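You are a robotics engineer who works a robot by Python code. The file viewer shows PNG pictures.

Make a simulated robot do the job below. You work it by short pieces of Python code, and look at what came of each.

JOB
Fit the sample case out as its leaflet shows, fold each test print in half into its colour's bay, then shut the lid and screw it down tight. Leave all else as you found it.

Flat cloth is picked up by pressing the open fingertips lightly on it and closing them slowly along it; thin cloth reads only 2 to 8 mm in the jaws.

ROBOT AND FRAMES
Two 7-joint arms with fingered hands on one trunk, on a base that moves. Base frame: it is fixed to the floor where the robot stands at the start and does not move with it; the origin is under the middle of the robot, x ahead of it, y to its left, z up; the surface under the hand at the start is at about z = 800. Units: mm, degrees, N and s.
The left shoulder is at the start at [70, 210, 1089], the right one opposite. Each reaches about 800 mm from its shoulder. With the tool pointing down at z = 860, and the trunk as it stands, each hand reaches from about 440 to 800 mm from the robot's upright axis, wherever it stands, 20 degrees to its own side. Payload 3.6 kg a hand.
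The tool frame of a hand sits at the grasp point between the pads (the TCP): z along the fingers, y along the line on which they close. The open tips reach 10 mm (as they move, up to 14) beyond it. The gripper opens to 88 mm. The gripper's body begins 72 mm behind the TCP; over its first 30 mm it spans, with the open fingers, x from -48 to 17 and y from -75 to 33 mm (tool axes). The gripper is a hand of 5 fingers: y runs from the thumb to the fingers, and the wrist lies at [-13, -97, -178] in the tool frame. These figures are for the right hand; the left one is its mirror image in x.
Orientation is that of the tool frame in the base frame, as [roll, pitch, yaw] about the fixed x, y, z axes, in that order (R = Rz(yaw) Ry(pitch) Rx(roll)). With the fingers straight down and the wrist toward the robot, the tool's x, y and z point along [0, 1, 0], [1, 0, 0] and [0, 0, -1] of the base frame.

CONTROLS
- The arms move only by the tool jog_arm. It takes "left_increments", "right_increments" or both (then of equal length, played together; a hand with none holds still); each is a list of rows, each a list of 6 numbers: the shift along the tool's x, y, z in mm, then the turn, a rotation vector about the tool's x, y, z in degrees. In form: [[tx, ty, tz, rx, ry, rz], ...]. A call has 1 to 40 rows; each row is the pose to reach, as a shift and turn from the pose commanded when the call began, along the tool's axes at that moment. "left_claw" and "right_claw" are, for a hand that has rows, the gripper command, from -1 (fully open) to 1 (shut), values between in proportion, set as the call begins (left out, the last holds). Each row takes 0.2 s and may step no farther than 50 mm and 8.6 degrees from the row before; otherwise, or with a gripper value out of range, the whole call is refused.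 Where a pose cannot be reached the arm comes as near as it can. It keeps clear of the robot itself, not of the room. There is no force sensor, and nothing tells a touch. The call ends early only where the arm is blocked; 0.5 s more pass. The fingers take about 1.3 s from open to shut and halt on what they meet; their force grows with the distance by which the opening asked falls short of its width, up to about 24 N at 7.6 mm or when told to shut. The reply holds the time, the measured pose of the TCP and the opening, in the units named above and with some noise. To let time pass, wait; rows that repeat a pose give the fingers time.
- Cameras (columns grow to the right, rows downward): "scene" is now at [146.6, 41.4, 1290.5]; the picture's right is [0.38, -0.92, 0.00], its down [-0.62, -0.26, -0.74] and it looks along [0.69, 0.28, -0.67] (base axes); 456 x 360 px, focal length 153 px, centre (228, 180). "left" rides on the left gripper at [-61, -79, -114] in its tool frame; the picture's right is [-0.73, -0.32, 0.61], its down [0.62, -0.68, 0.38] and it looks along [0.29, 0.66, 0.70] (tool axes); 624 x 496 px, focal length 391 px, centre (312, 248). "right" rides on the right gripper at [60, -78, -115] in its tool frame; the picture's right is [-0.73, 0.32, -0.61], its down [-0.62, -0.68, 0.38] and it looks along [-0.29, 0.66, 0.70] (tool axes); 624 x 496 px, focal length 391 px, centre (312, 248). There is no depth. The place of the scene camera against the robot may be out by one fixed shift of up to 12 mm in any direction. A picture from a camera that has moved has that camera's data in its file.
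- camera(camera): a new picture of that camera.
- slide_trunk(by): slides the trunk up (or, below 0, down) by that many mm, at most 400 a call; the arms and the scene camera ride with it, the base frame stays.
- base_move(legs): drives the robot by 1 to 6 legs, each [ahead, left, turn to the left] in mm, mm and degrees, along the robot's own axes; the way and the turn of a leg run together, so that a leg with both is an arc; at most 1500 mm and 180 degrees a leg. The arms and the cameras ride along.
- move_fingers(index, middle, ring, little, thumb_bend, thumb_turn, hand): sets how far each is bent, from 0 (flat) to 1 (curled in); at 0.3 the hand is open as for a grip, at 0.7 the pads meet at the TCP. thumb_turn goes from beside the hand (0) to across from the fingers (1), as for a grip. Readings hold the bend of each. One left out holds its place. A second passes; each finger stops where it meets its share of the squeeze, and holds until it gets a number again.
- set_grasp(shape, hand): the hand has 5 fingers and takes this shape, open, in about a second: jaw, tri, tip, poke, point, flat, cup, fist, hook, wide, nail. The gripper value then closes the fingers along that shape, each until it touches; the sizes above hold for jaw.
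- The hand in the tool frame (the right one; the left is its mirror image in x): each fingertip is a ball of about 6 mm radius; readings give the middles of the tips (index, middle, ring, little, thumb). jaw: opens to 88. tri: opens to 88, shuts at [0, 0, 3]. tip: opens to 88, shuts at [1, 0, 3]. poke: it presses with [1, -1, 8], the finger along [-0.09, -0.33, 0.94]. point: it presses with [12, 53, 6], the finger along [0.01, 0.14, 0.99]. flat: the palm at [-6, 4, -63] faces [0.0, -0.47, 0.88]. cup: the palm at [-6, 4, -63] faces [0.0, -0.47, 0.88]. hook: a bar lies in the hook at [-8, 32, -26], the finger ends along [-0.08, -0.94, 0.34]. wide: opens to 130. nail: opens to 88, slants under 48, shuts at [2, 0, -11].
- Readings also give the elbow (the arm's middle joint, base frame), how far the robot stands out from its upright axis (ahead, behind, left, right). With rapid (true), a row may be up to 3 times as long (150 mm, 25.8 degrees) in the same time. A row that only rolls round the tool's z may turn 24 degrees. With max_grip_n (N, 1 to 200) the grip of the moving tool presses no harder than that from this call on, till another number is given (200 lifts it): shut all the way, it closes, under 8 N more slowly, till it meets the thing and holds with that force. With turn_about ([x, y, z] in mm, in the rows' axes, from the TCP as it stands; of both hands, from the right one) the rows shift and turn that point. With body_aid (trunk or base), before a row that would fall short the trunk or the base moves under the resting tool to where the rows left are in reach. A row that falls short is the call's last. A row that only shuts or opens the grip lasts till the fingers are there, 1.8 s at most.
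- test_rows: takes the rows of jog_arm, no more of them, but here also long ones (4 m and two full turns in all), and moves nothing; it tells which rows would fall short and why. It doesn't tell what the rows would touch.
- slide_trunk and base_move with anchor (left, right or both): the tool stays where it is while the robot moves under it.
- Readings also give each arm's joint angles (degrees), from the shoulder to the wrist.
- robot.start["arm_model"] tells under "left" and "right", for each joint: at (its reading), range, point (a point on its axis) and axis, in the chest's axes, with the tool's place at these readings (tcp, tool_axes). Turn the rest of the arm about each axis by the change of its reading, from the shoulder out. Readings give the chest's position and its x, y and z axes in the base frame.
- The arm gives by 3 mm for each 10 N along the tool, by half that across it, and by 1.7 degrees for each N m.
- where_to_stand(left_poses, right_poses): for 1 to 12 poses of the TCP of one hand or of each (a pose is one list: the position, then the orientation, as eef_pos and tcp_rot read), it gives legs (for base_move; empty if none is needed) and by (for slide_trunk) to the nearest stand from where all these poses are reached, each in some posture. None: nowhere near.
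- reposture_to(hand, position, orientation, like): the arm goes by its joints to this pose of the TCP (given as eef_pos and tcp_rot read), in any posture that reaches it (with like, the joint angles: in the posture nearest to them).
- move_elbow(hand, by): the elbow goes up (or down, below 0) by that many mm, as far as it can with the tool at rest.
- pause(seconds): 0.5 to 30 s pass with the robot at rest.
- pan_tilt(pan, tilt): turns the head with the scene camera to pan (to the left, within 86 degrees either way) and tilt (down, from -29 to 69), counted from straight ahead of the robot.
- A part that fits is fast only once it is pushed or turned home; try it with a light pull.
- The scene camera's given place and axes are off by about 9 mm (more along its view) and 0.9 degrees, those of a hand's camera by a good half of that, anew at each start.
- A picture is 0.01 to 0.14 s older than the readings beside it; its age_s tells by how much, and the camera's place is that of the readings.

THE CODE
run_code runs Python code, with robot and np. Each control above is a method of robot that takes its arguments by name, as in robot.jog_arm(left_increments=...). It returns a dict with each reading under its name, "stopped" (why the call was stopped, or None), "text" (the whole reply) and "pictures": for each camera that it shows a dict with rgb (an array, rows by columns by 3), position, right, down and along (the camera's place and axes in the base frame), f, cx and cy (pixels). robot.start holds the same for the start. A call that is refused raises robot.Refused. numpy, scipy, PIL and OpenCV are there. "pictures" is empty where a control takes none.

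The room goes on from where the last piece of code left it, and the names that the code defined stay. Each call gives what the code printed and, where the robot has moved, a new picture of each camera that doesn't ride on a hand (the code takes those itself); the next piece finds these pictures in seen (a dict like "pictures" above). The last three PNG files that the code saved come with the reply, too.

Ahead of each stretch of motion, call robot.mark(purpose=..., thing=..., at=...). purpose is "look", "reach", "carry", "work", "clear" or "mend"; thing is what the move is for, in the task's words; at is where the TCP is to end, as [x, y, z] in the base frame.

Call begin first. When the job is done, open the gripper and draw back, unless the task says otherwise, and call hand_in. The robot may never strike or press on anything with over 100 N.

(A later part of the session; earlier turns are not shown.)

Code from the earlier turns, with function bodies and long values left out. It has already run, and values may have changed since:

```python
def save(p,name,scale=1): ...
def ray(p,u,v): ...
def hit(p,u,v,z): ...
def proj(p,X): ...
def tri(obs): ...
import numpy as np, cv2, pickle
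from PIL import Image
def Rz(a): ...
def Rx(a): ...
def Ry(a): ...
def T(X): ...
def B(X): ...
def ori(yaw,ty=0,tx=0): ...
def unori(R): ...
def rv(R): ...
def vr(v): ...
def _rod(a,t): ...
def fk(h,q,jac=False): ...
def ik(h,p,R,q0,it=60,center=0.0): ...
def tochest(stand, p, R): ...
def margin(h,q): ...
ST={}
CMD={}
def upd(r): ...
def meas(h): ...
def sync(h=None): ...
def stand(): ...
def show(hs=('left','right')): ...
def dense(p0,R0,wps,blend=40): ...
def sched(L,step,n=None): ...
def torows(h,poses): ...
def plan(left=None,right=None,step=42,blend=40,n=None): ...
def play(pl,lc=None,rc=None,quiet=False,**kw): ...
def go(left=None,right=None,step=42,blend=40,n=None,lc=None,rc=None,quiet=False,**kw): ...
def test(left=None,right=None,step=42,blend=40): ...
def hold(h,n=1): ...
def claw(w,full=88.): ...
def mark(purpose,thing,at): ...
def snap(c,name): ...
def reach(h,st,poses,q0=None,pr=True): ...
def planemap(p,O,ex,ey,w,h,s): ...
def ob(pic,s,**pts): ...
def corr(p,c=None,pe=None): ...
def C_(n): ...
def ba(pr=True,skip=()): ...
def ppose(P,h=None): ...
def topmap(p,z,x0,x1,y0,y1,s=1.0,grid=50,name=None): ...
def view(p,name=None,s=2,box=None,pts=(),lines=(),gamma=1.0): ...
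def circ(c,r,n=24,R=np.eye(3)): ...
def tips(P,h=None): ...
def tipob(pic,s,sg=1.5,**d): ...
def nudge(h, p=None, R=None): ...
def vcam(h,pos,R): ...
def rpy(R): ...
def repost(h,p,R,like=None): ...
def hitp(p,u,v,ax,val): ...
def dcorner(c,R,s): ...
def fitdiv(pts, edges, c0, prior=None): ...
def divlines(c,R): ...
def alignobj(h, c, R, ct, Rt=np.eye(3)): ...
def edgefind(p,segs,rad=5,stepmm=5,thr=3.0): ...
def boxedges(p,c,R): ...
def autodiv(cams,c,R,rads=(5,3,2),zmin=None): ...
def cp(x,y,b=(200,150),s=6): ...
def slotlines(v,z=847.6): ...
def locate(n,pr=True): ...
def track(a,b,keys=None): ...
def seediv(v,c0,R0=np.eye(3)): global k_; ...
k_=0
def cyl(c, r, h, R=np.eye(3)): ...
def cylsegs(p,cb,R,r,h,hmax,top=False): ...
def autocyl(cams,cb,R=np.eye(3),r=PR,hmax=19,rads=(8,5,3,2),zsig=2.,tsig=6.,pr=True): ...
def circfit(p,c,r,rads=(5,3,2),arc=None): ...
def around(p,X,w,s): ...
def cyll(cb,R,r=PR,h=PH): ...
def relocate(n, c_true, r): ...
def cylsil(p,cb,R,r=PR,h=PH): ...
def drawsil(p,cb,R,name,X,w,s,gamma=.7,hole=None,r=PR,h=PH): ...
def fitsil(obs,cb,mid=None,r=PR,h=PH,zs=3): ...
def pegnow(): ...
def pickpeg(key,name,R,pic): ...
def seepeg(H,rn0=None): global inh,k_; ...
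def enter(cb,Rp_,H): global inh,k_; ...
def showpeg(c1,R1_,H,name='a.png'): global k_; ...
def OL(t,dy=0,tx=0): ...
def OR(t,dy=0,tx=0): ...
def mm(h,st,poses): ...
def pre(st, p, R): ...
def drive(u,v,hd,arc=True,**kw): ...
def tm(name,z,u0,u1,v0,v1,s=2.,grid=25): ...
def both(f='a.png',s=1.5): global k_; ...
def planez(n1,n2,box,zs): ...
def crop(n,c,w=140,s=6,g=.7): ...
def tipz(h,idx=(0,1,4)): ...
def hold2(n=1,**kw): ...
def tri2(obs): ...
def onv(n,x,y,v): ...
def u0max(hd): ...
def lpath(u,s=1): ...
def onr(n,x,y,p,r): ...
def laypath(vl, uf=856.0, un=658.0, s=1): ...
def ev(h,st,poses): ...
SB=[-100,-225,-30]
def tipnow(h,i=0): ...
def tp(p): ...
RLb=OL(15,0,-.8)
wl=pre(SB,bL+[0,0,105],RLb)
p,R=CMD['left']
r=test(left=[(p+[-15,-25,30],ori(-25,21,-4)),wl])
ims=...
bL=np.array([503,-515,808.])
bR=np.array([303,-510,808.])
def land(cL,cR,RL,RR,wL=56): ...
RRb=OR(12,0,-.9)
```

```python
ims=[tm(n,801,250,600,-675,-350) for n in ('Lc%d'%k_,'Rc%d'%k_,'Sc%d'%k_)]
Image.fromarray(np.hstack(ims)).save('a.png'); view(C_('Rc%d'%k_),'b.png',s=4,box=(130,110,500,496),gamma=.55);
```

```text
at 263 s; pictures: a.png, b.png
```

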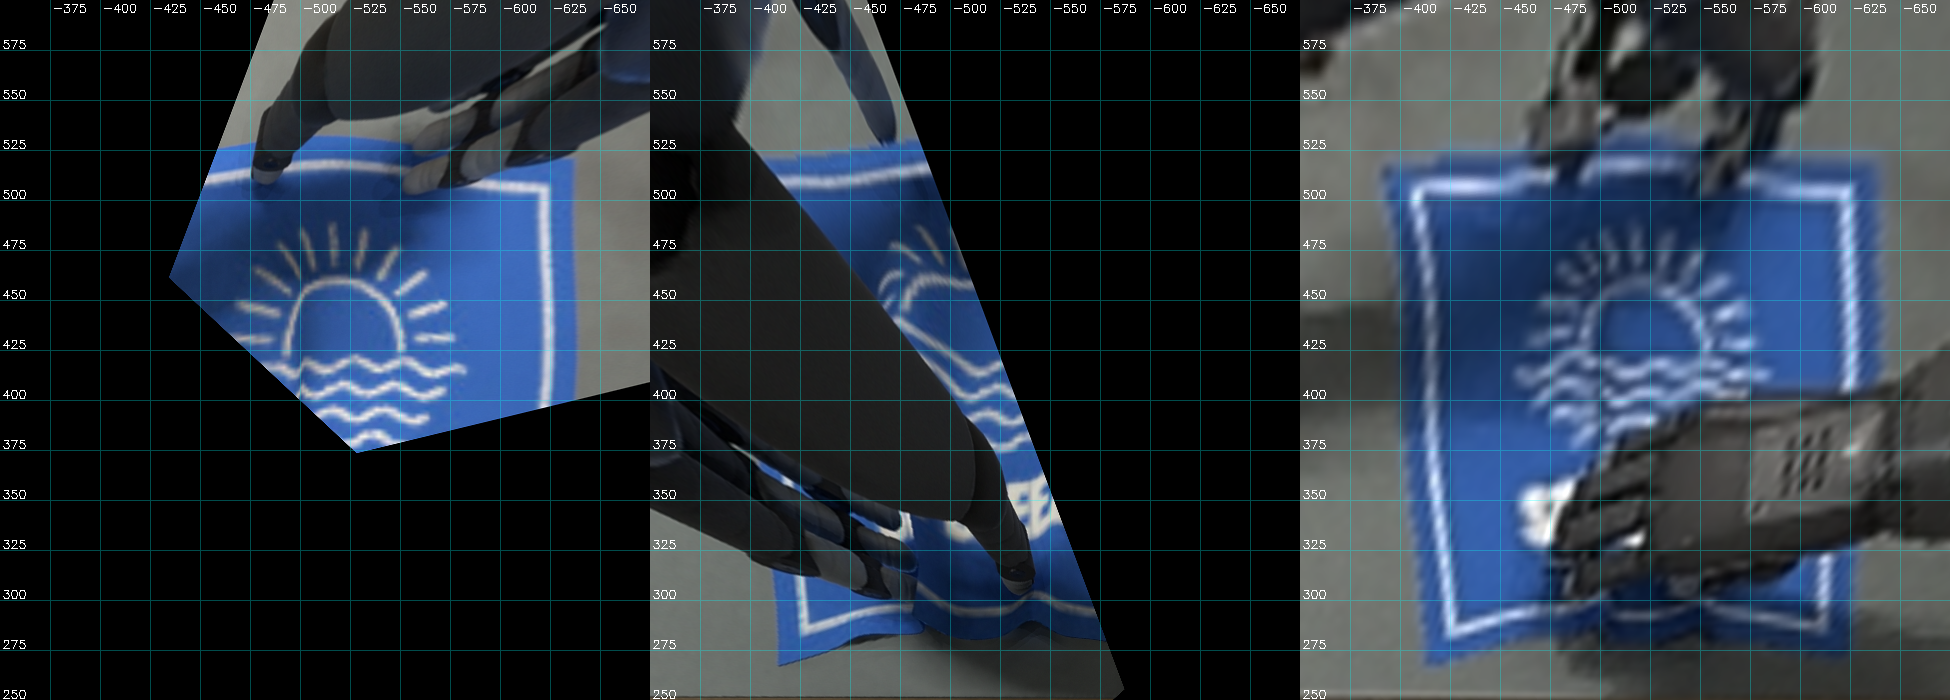

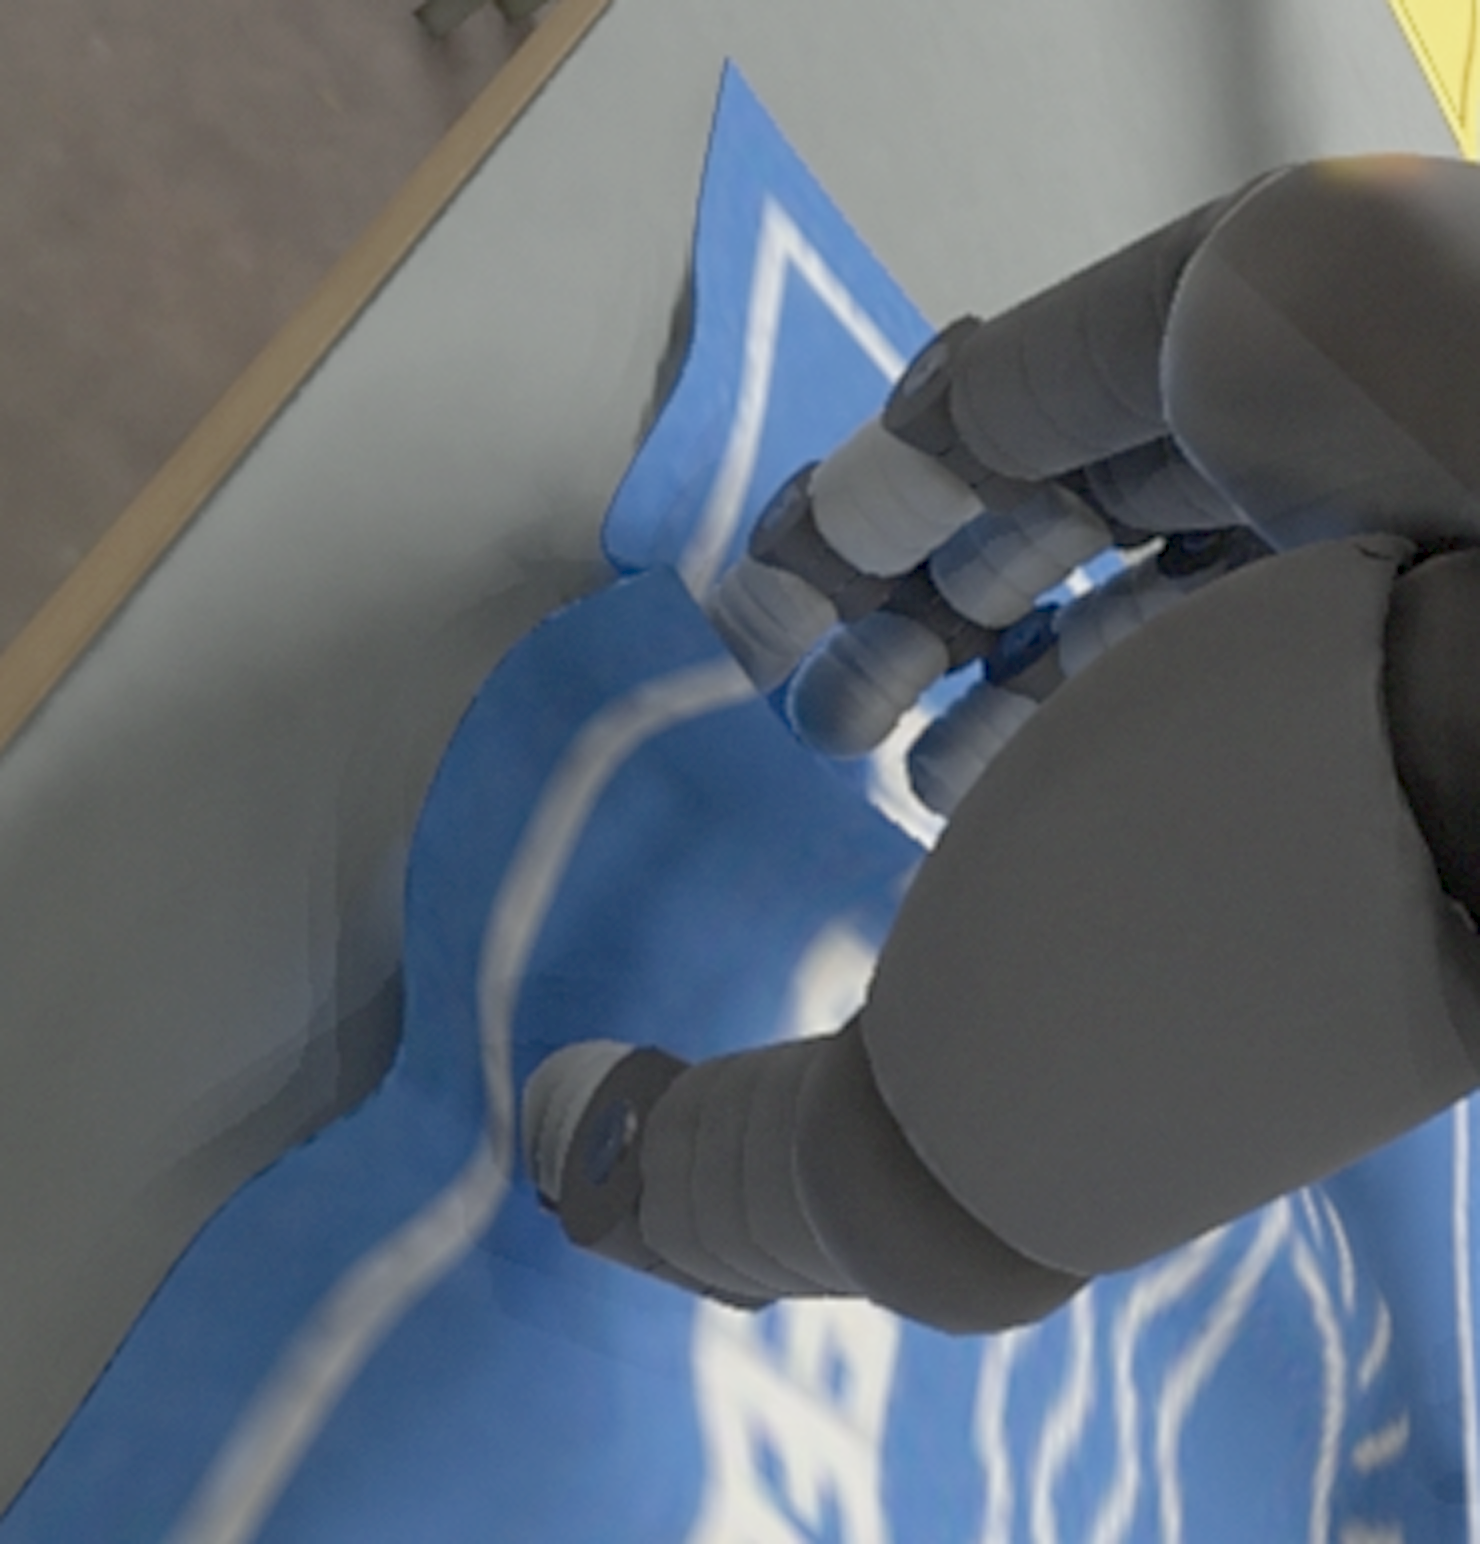

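```python
wl=nudge('left',np.array([502,-515,808.3]),OL(12,0,-.9))
play({'left':[(wl[0]+[0,0,8],wl[1]),(wl[0]+[0,0,6],wl[1]),(wl[0]+[0,0,3],wl[1]),wl]},lc=-1)
print(tipz('left'))
play({'left':[CMD['left']]},lc=claw(62),quiet=True)
play({'left':[CMD['left']]},lc=claw(42))
print(tipz('left'))
both()
ims=[tm(n,801,250,600,-675,-350) for n in ('Lc%d'%k_,'Rc%d'%k_,'Sc%d'%k_)]
Image.fromarray(np.hstack(ims)).save('b.png')
```

```text
left [ 503.1 -513.6  809.1] [-89.9  11.8  -0.8] w 82.4 dcmd [-0.2  7.2 -1.5] [ 0.4  0.3 -0.4] q [65, 20, -62, 64, 66, -56, -27] elb [ 346. -151.  973.]
t 264.4 stand [ -97.  -227.7  -30.5 1090.2] stopped None
[[499.3, -560.9, 805.7], [513.3, -563.6, 809.3], [504.5, -463.5, 808.1]]
left [ 503.3 -514.4  810.7] [-89.7  11.9  -1. ] w 34.1 dcmd [-0.   6.3  0.1] [ 0.2  0.2 -0.3] q [65, 20, -62, 64, 66, -56, -27] elb [ 342. -153.  974.]
t 266.1 stand [ -96.2 -226.4  -30.4 1089.5] stopped None
[[499.0, -536.2, 808.1], [514.3, -539.4, 810.1], [503.6, -493.9, 808.5]]
pics 35
at 266 s; pictures: scene, a.png, b.png
```

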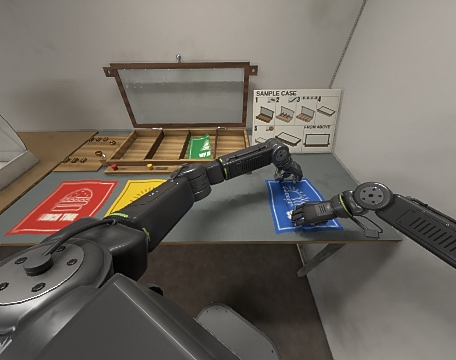

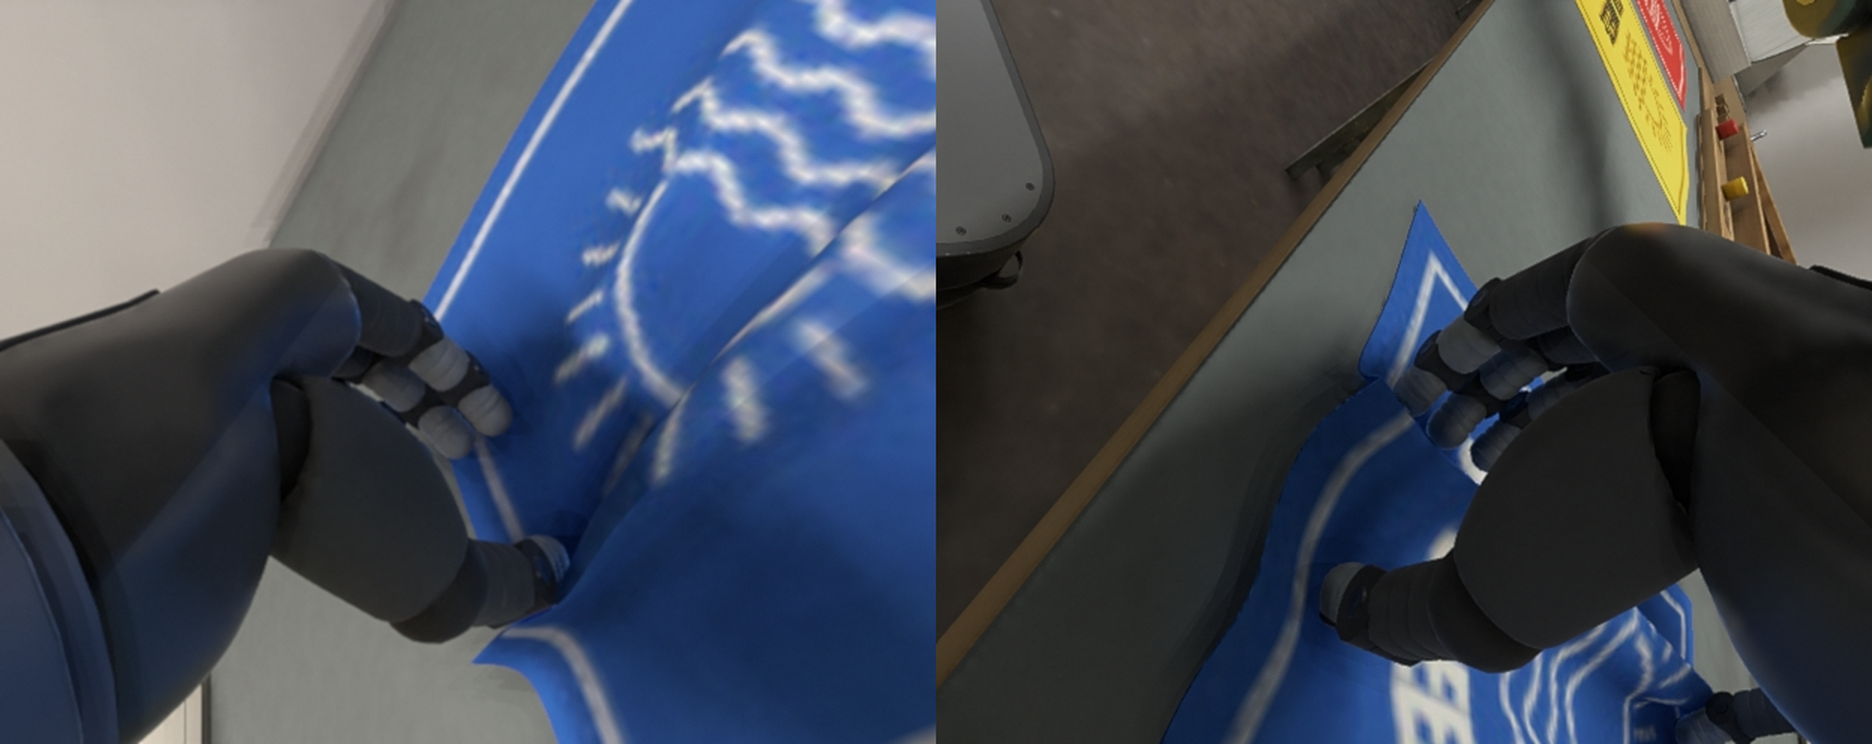

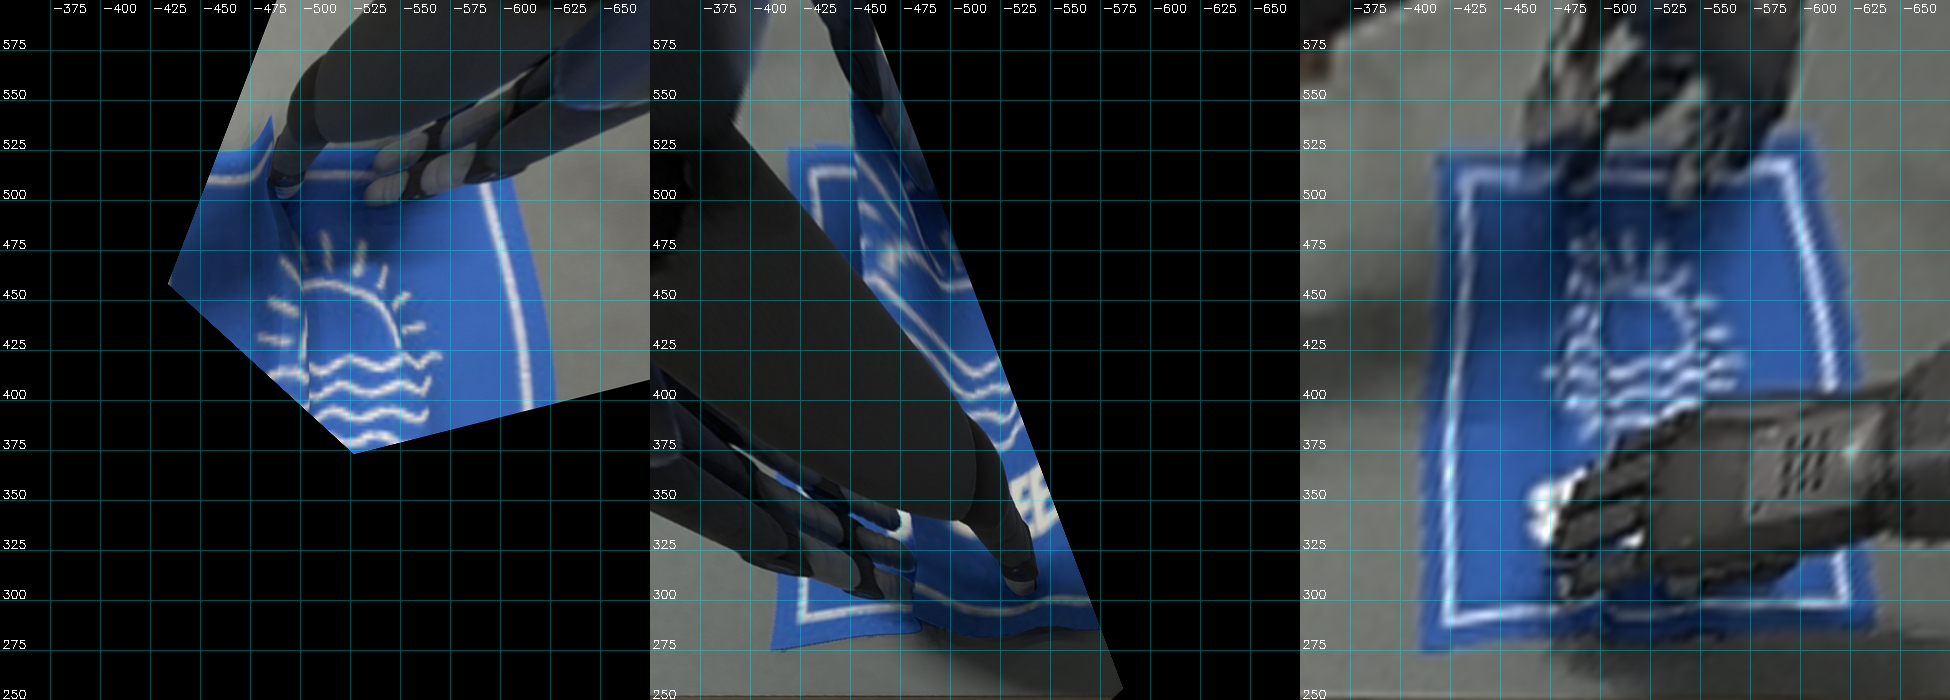

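```python
mark('mend','blue print',[503,-537,809])
wl=nudge('left',np.array([503,-514.4,811.]),OL(12,0,1.6)); wr=nudge('right',np.array([303,-511,810.8]),OR(12,0,1.6))
play({'left':[wl]+[(wl[0]+[0,-k,-z],wl[1]) for k,z in ((0,0),(2,.3),(5,.6),(10,1),(15,1),(20,1),(24,1))],'right':[wr]+[(wr[0]+[0,0,-z],wr[1]) for z in (0,.3,.6,1,1,1,1)]},lc=-1,rc=-1)
print(tipz('left'),tipz('right'),ST['stands out'])
both()
ims=[tm(n,801,250,600,-700,-350) for n in ('Lc%d'%k_,'Rc%d'%k_,'Sc%d'%k_)]
Image.fromarray(np.hstack(ims)).save('b.png')
```

```text
left [ 502.8 -536.8  808.9] [-89.8  11.8   0.9] w 83.3 dcmd [-0.3  7.9 -1. ] [-0.5  0.4 -0.2] q [67, 13, -63, 56, 65, -57, -29] elb [ 337. -186.  983.]
right [ 304.8 -509.5  809.2] [ 89.9 -11.6   1.3] w 80.2 dcmd [ 1.7  0.4 -2.6] [ 0.6  0.8 -0.6] q [76, 34, -87, 90, 109, -62, -77] elb [   5. -702. 1024.]
t 268.7 stand [ -96.3 -225.7  -30.5 1089.4] stopped None
[[499.3, -583.4, 804.9], [512.5, -586.5, 807.0], [502.2, -485.7, 809.2]] [[300.6, -458.3, 806.6], [314.8, -460.5, 807.5], [305.2, -560.9, 809.2]] [738.0, 267.0, 335.0, 423.0]
pics 36
at 269 s; pictures: scene, a.png
```

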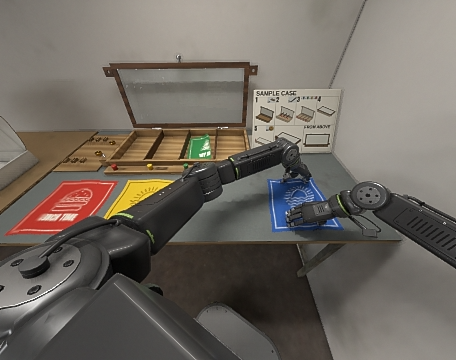

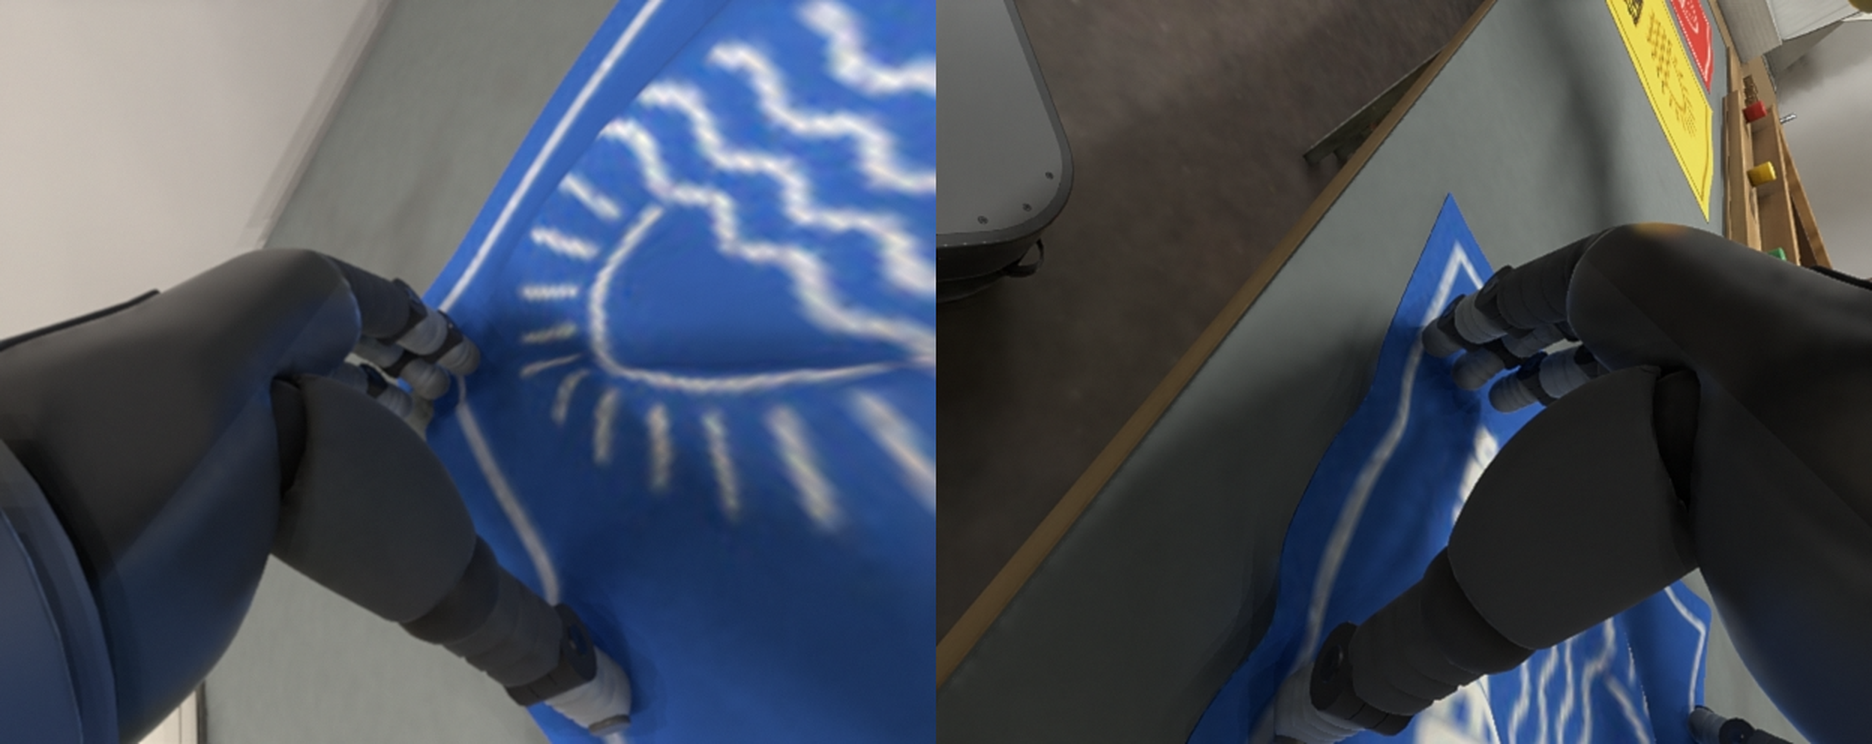

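```python
ims=[tm(n,801,250,600,-700,-350) for n in ('Lc%d'%k_,'Rc%d'%k_)]
Image.fromarray(np.hstack(ims)).save('a.png')
Image.fromarray(tm('Sc%d'%k_,801,240,600,-700,-350,s=2.5)).save('b.png')
```

```text
at 269 s; pictures: a.png, b.png
```

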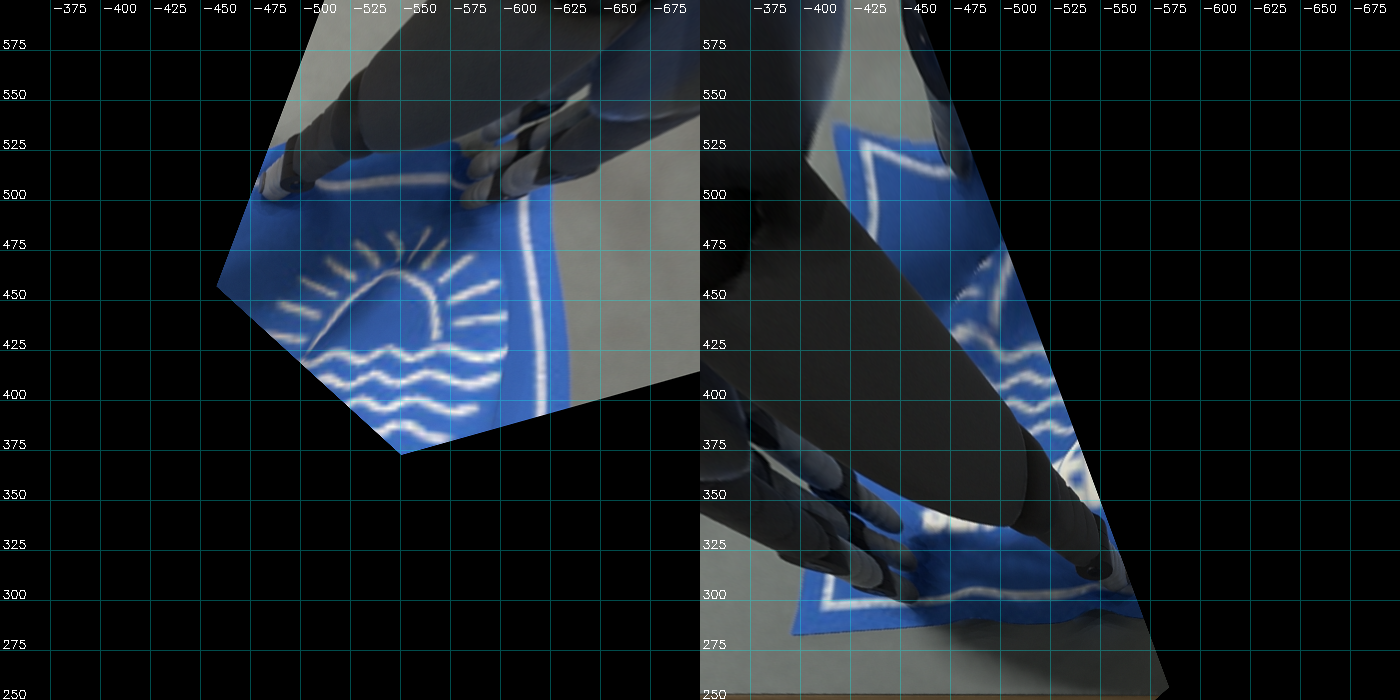

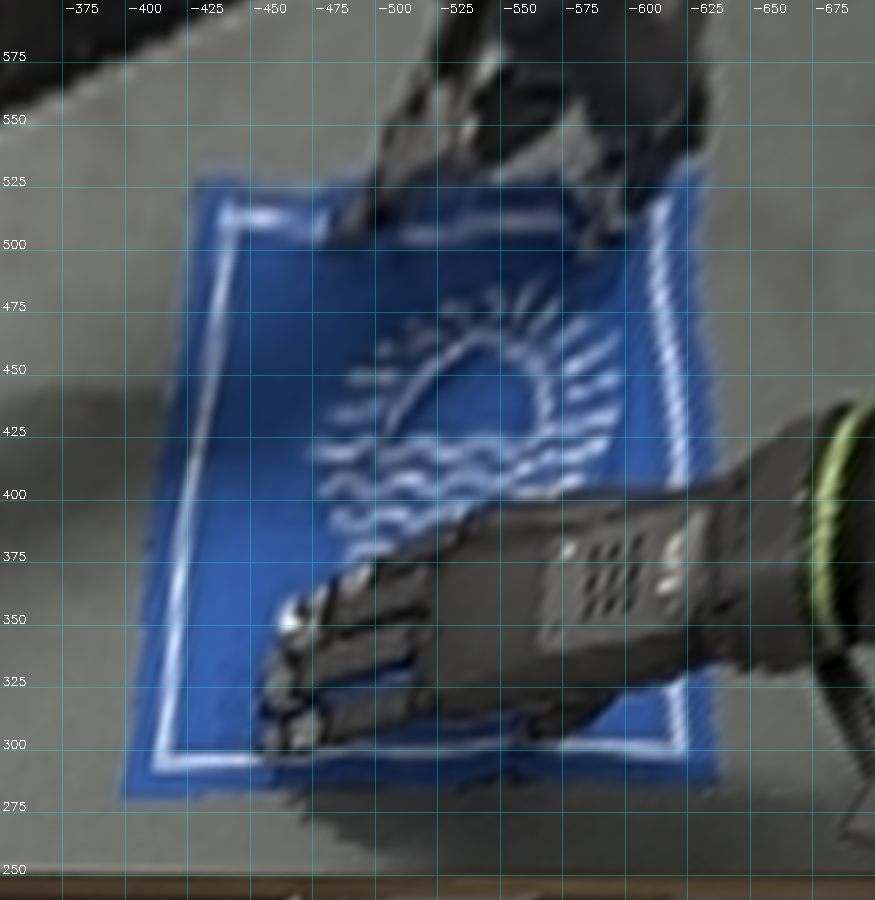

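```python
Rk=OL(10,0,2.5)
w=nudge('left',np.array([500,-571,809.6]),Rk); p,R=CMD['left']
path=[(p+[0,0,14],Rk if False else R),(p+[-1,-12,26],w[1]),(w[0]+[0,4,22],w[1]),(w[0]+[0,0,8],w[1]),w]
r=test(left=path+[(w[0]+[0,-42,0],w[1])])
if 'every row' in r['text']:
    play({'left':path}); print(tipz('left'))
    both()
```

```text
left hand would fall short: row 3, 4 (row 3: the arm is stretched; short by 5.0 mm and 0.0 degrees; no clear posture reaches the last pose from here; it does with the base 100.0 mm ahead and 0.0 to the left; it does with the tool turned by [-5.0, -29.0, -5.0] degrees about the base axes; with body_aid the robot looks for a place from which the rows are in reach)
left fingertips at the last pose, as now bent (base frame): [[778.0, -268.0, 799.0], [793.0, -266.0, 801.0], [805.0, -259.0, 808.0], [812.0, -252.0, 826.0], [729.0, -188.0, 808.0]]
at 271 s; pictures: scene
```

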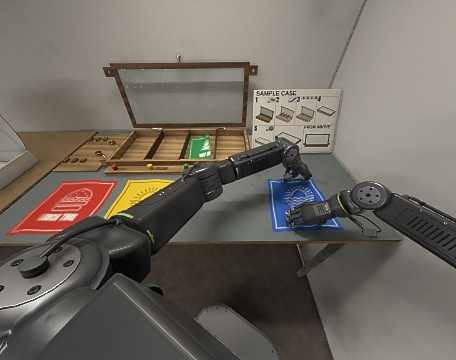

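```python
Rk=OL(16,12,2.)
tipi=np.array([-5,48.5,2.]); tgt=np.array([499,-619,805.3])
w=nudge('left',tgt-Rk@tipi,Rk); p,R=CMD['left']
path=[(p+[0,0,14],R),(p+[-2,-10,26],OL(14,6,1.5)),(w[0]+[0,4,22],w[1]),(w[0]+[0,0,8],w[1]),w]
r=test(left=path+[(w[0]+[0,-42,0],w[1])])
if 'every row' in r['text']:
    play({'left':path}); print(tipz('left'))
    both()
```

```text
every row is in reach
left fingertips at the last pose, as now bent (base frame): [[781.0, -268.0, 801.0], [794.0, -261.0, 804.0], [803.0, -253.0, 811.0], [807.0, -246.0, 830.0], [714.0, -199.0, 809.0]]
left [ 491.8 -571.9  811. ] [-78.1  16.3   2.4] w 86.8 dcmd [-1.1  6.9 -0.2] [-0.1  0.1 -0.2] q [69, 6, -67, 53, 49, -56, -7] elb [ 321. -221.  987.]
t 274.9 stand [ -98.4 -227.   -30.5 1088.7] stopped None
[[499.3, -617.9, 805.5], [511.9, -618.4, 808.6], [480.7, -523.3, 812.0]]
pics 37
at 275 s; pictures: scene, a.png
```

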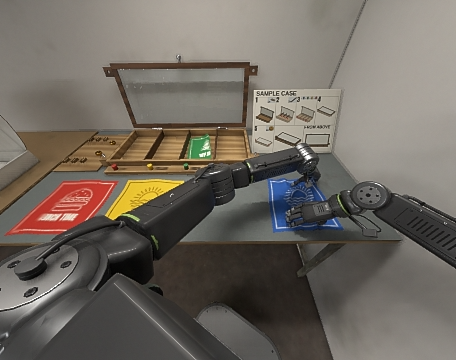

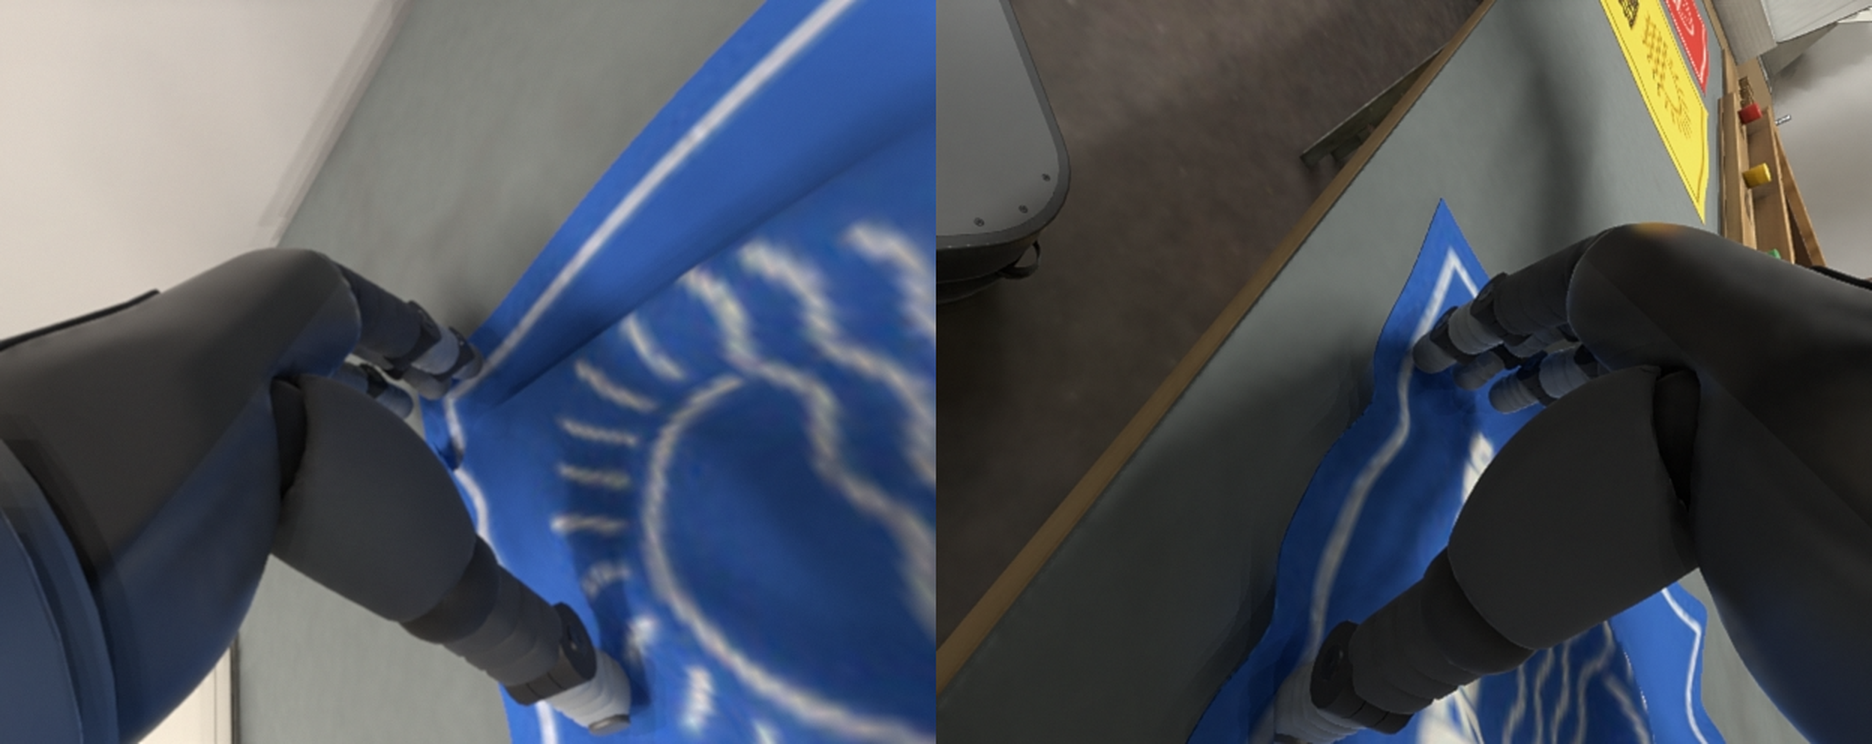

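```python
p,R=CMD['left']; R2=OL(16,12,5.)@OL(16,12,2.).T@R; tipw=p+R@tipi
p2=tipw-R2@tipi
play({'left':[(p2+[0,-k,0],R2) for k in (2,7,13,19,25,31,37,42)]}); print(tipz('left'))
both()
ims=[tm(n,801,250,600,-700,-350) for n in ('Lc%d'%k_,'Rc%d'%k_,'Sc%d'%k_)]
Image.fromarray(np.hstack(ims)).save('b.png')
```

```text
left [ 492.2 -614.9  812.6] [-78.   16.5   5.2] w 85.2 dcmd [-0.1  6.4 -1.1] [-0.3 -0.1 -0.2] q [77, -12, -70, 18, 59, -50, -21] elb [ 270. -309. 1032.]
t 279.3 stand [ -98.1 -224.4  -30.5 1088.6] stopped None
[[499.1, -663.1, 805.9], [513.0, -660.9, 808.0], [480.4, -566.6, 815.9]]
pics 38
at 280 s; pictures: scene, a.png
```

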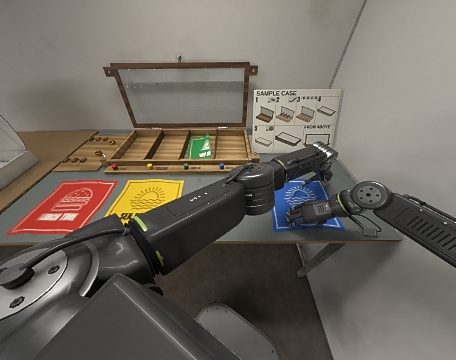

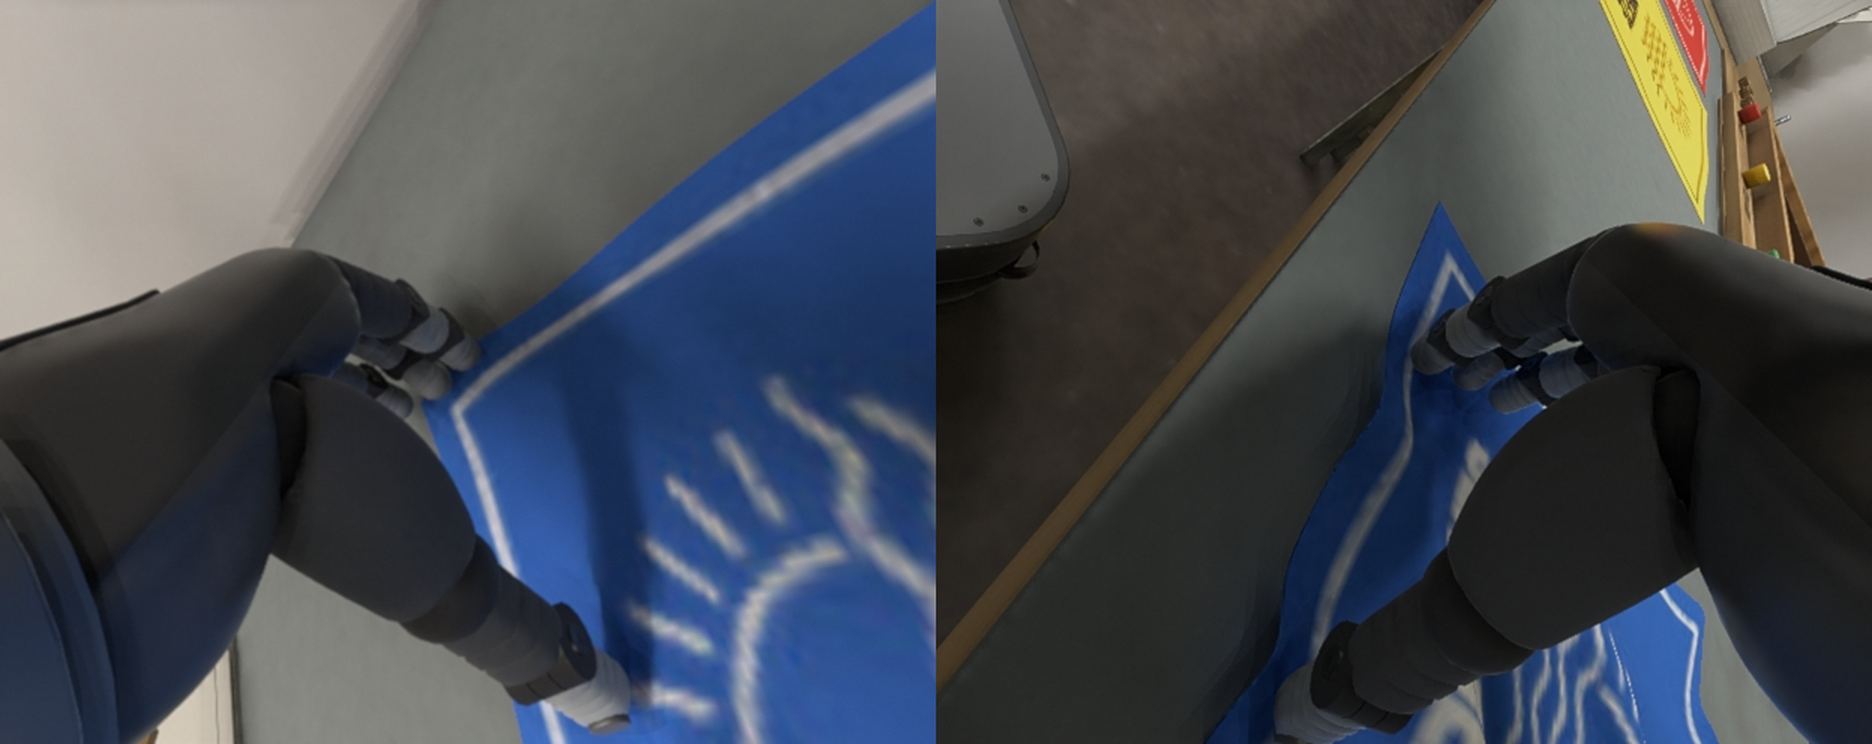

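```python
Image.fromarray(np.hstack(ims[:2])).save('a.png'); Image.fromarray(ims[2]).save('b.png')
```

```text
at 280 s; pictures: a.png, b.png
```

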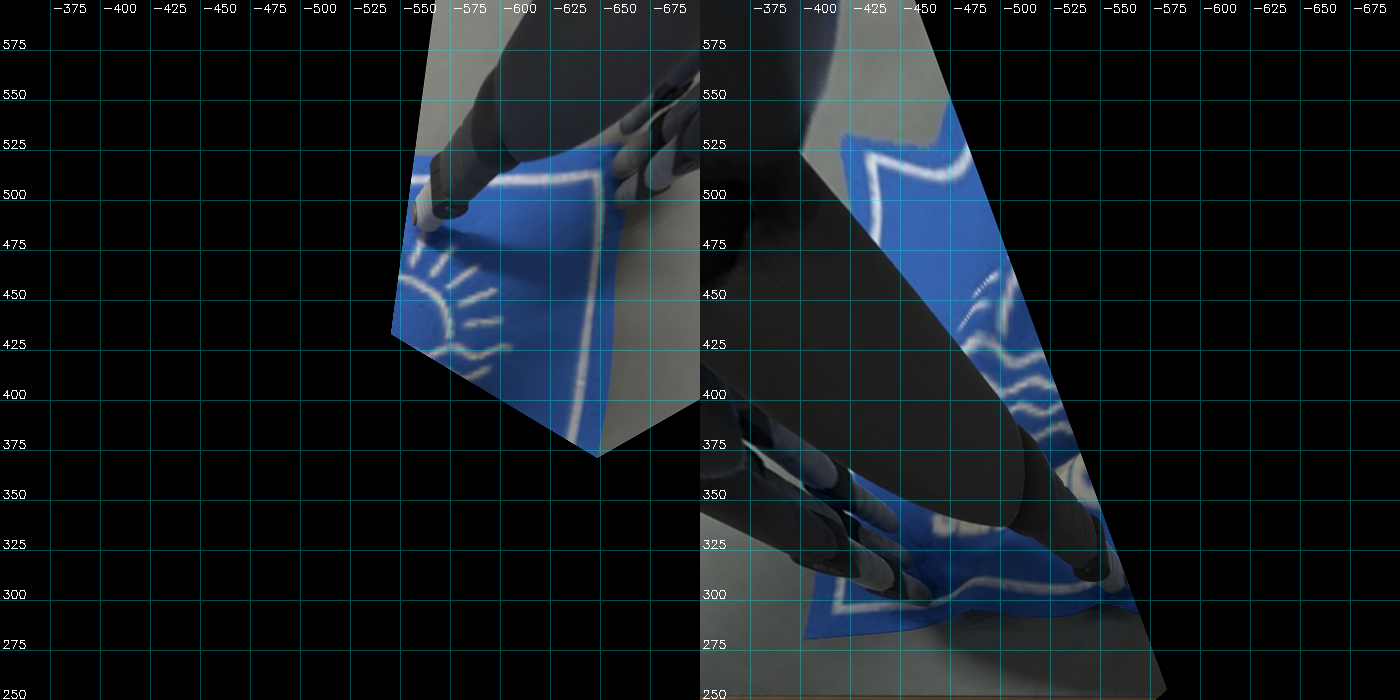

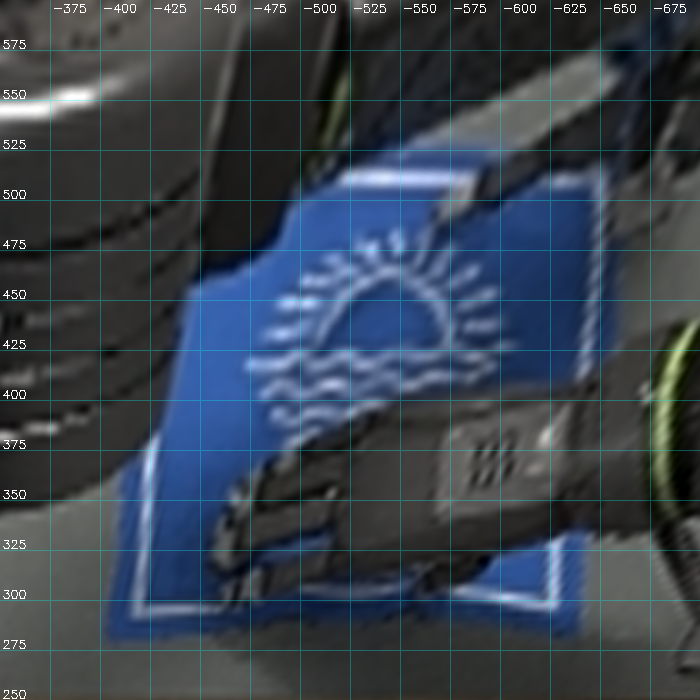

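```python
mark('reach','blue print',[499,-544,808])
RLb=OL(14,-2,-1.8); RRb=OR(12,-4,-1.8)
bL=np.array([499,-544.5,807.5]); bR=np.array([312,-522,807.5])
p,R=CMD['left']; pr_,Rr=CMD['right']
wl=nudge('left',bL+[0,0,14],RLb); wr=nudge('right',bR+[0,0,14],RRb)
play({'left':[(p+[0,0,10],R),(p+[1,6,22],R)],'right':[(pr_+[0,0,8],Rr),(pr_+[0,0,16],Rr)]},quiet=True)
go(left=[(wl[0]+[0,-12,10],wl[1]),wl],right=[(wr[0]+[-3,5,4],wr[1]),wr],step=25,blend=8,lc=claw(66),rc=claw(66),quiet=True)
wl=nudge('left',bL,RLb); wr=nudge('right',bR,RRb)
play({'left':[(wl[0]+[0,0,5],wl[1]),wl],'right':[(wr[0]+[0,0,5],wr[1]),wr]})
print(tipz('left'),tipz('right'),ST['stands out'])
mark('work','blue print',bL)
hold2(lc=claw(50),rc=claw(50))
print(tipz('left'),tipz('right'))
both()
Image.fromarray(tm('Sc%d'%k_,801,250,600,-700,-350)).save('b.png')
```

```text
left [ 496.6 -546.3  809.9] [-91.7  14.2  -1.9] w 67.8 dcmd [-1.7  5.5 -1.6] [ 0.4  0.2 -0.2] q [71, 16, -75, 59, 73, -48, -27] elb [ 348. -174. 1001.]
right [ 311.1 -520.4  810.7] [ 85.6 -12.5  -1.5] w 65.1 dcmd [-0.2 -1.  -1.8] [-0.3  0.2 -1. ] q [75, 35, -87, 88, 111, -59, -78] elb [   0. -702. 1021.]
t 285.4 stand [ -97.6 -227.7  -30.5 1089.9] stopped None
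[[491.1, -585.7, 807.0], [504.8, -586.1, 810.5], [500.4, -506.6, 806.1]] [[309.8, -481.4, 807.8], [322.9, -482.3, 810.8], [310.4, -560.5, 808.0]] [730.0, 267.0, 345.0, 431.0]
left [ 497.2 -545.2  810. ] [-91.7  14.1  -1.9] w 57.8 dcmd [-1.1  6.5 -1.5] [ 0.4  0.3 -0.2] q [71, 17, -75, 59, 73, -48, -27] elb [ 348. -174. 1001.]
right [ 311.  -520.9  811.4] [ 85.5 -12.5  -1.5] w 49.2 dcmd [-0.3 -1.5 -1.1] [-0.3  0.2 -1.1] q [75, 35, -87, 88, 111, -59, -78] elb [  -4. -707. 1021.]
t 286.2 stand [ -97.7 -227.8  -30.5 1089.7] stopped None
[[491.9, -579.3, 807.4], [505.5, -577.0, 809.6], [499.8, -505.5, 807.3]] [[308.6, -491.3, 808.0], [322.4, -490.3, 811.8], [311.3, -551.8, 808.6]]
pics 39
at 287 s; pictures: scene, a.png, b.png
```

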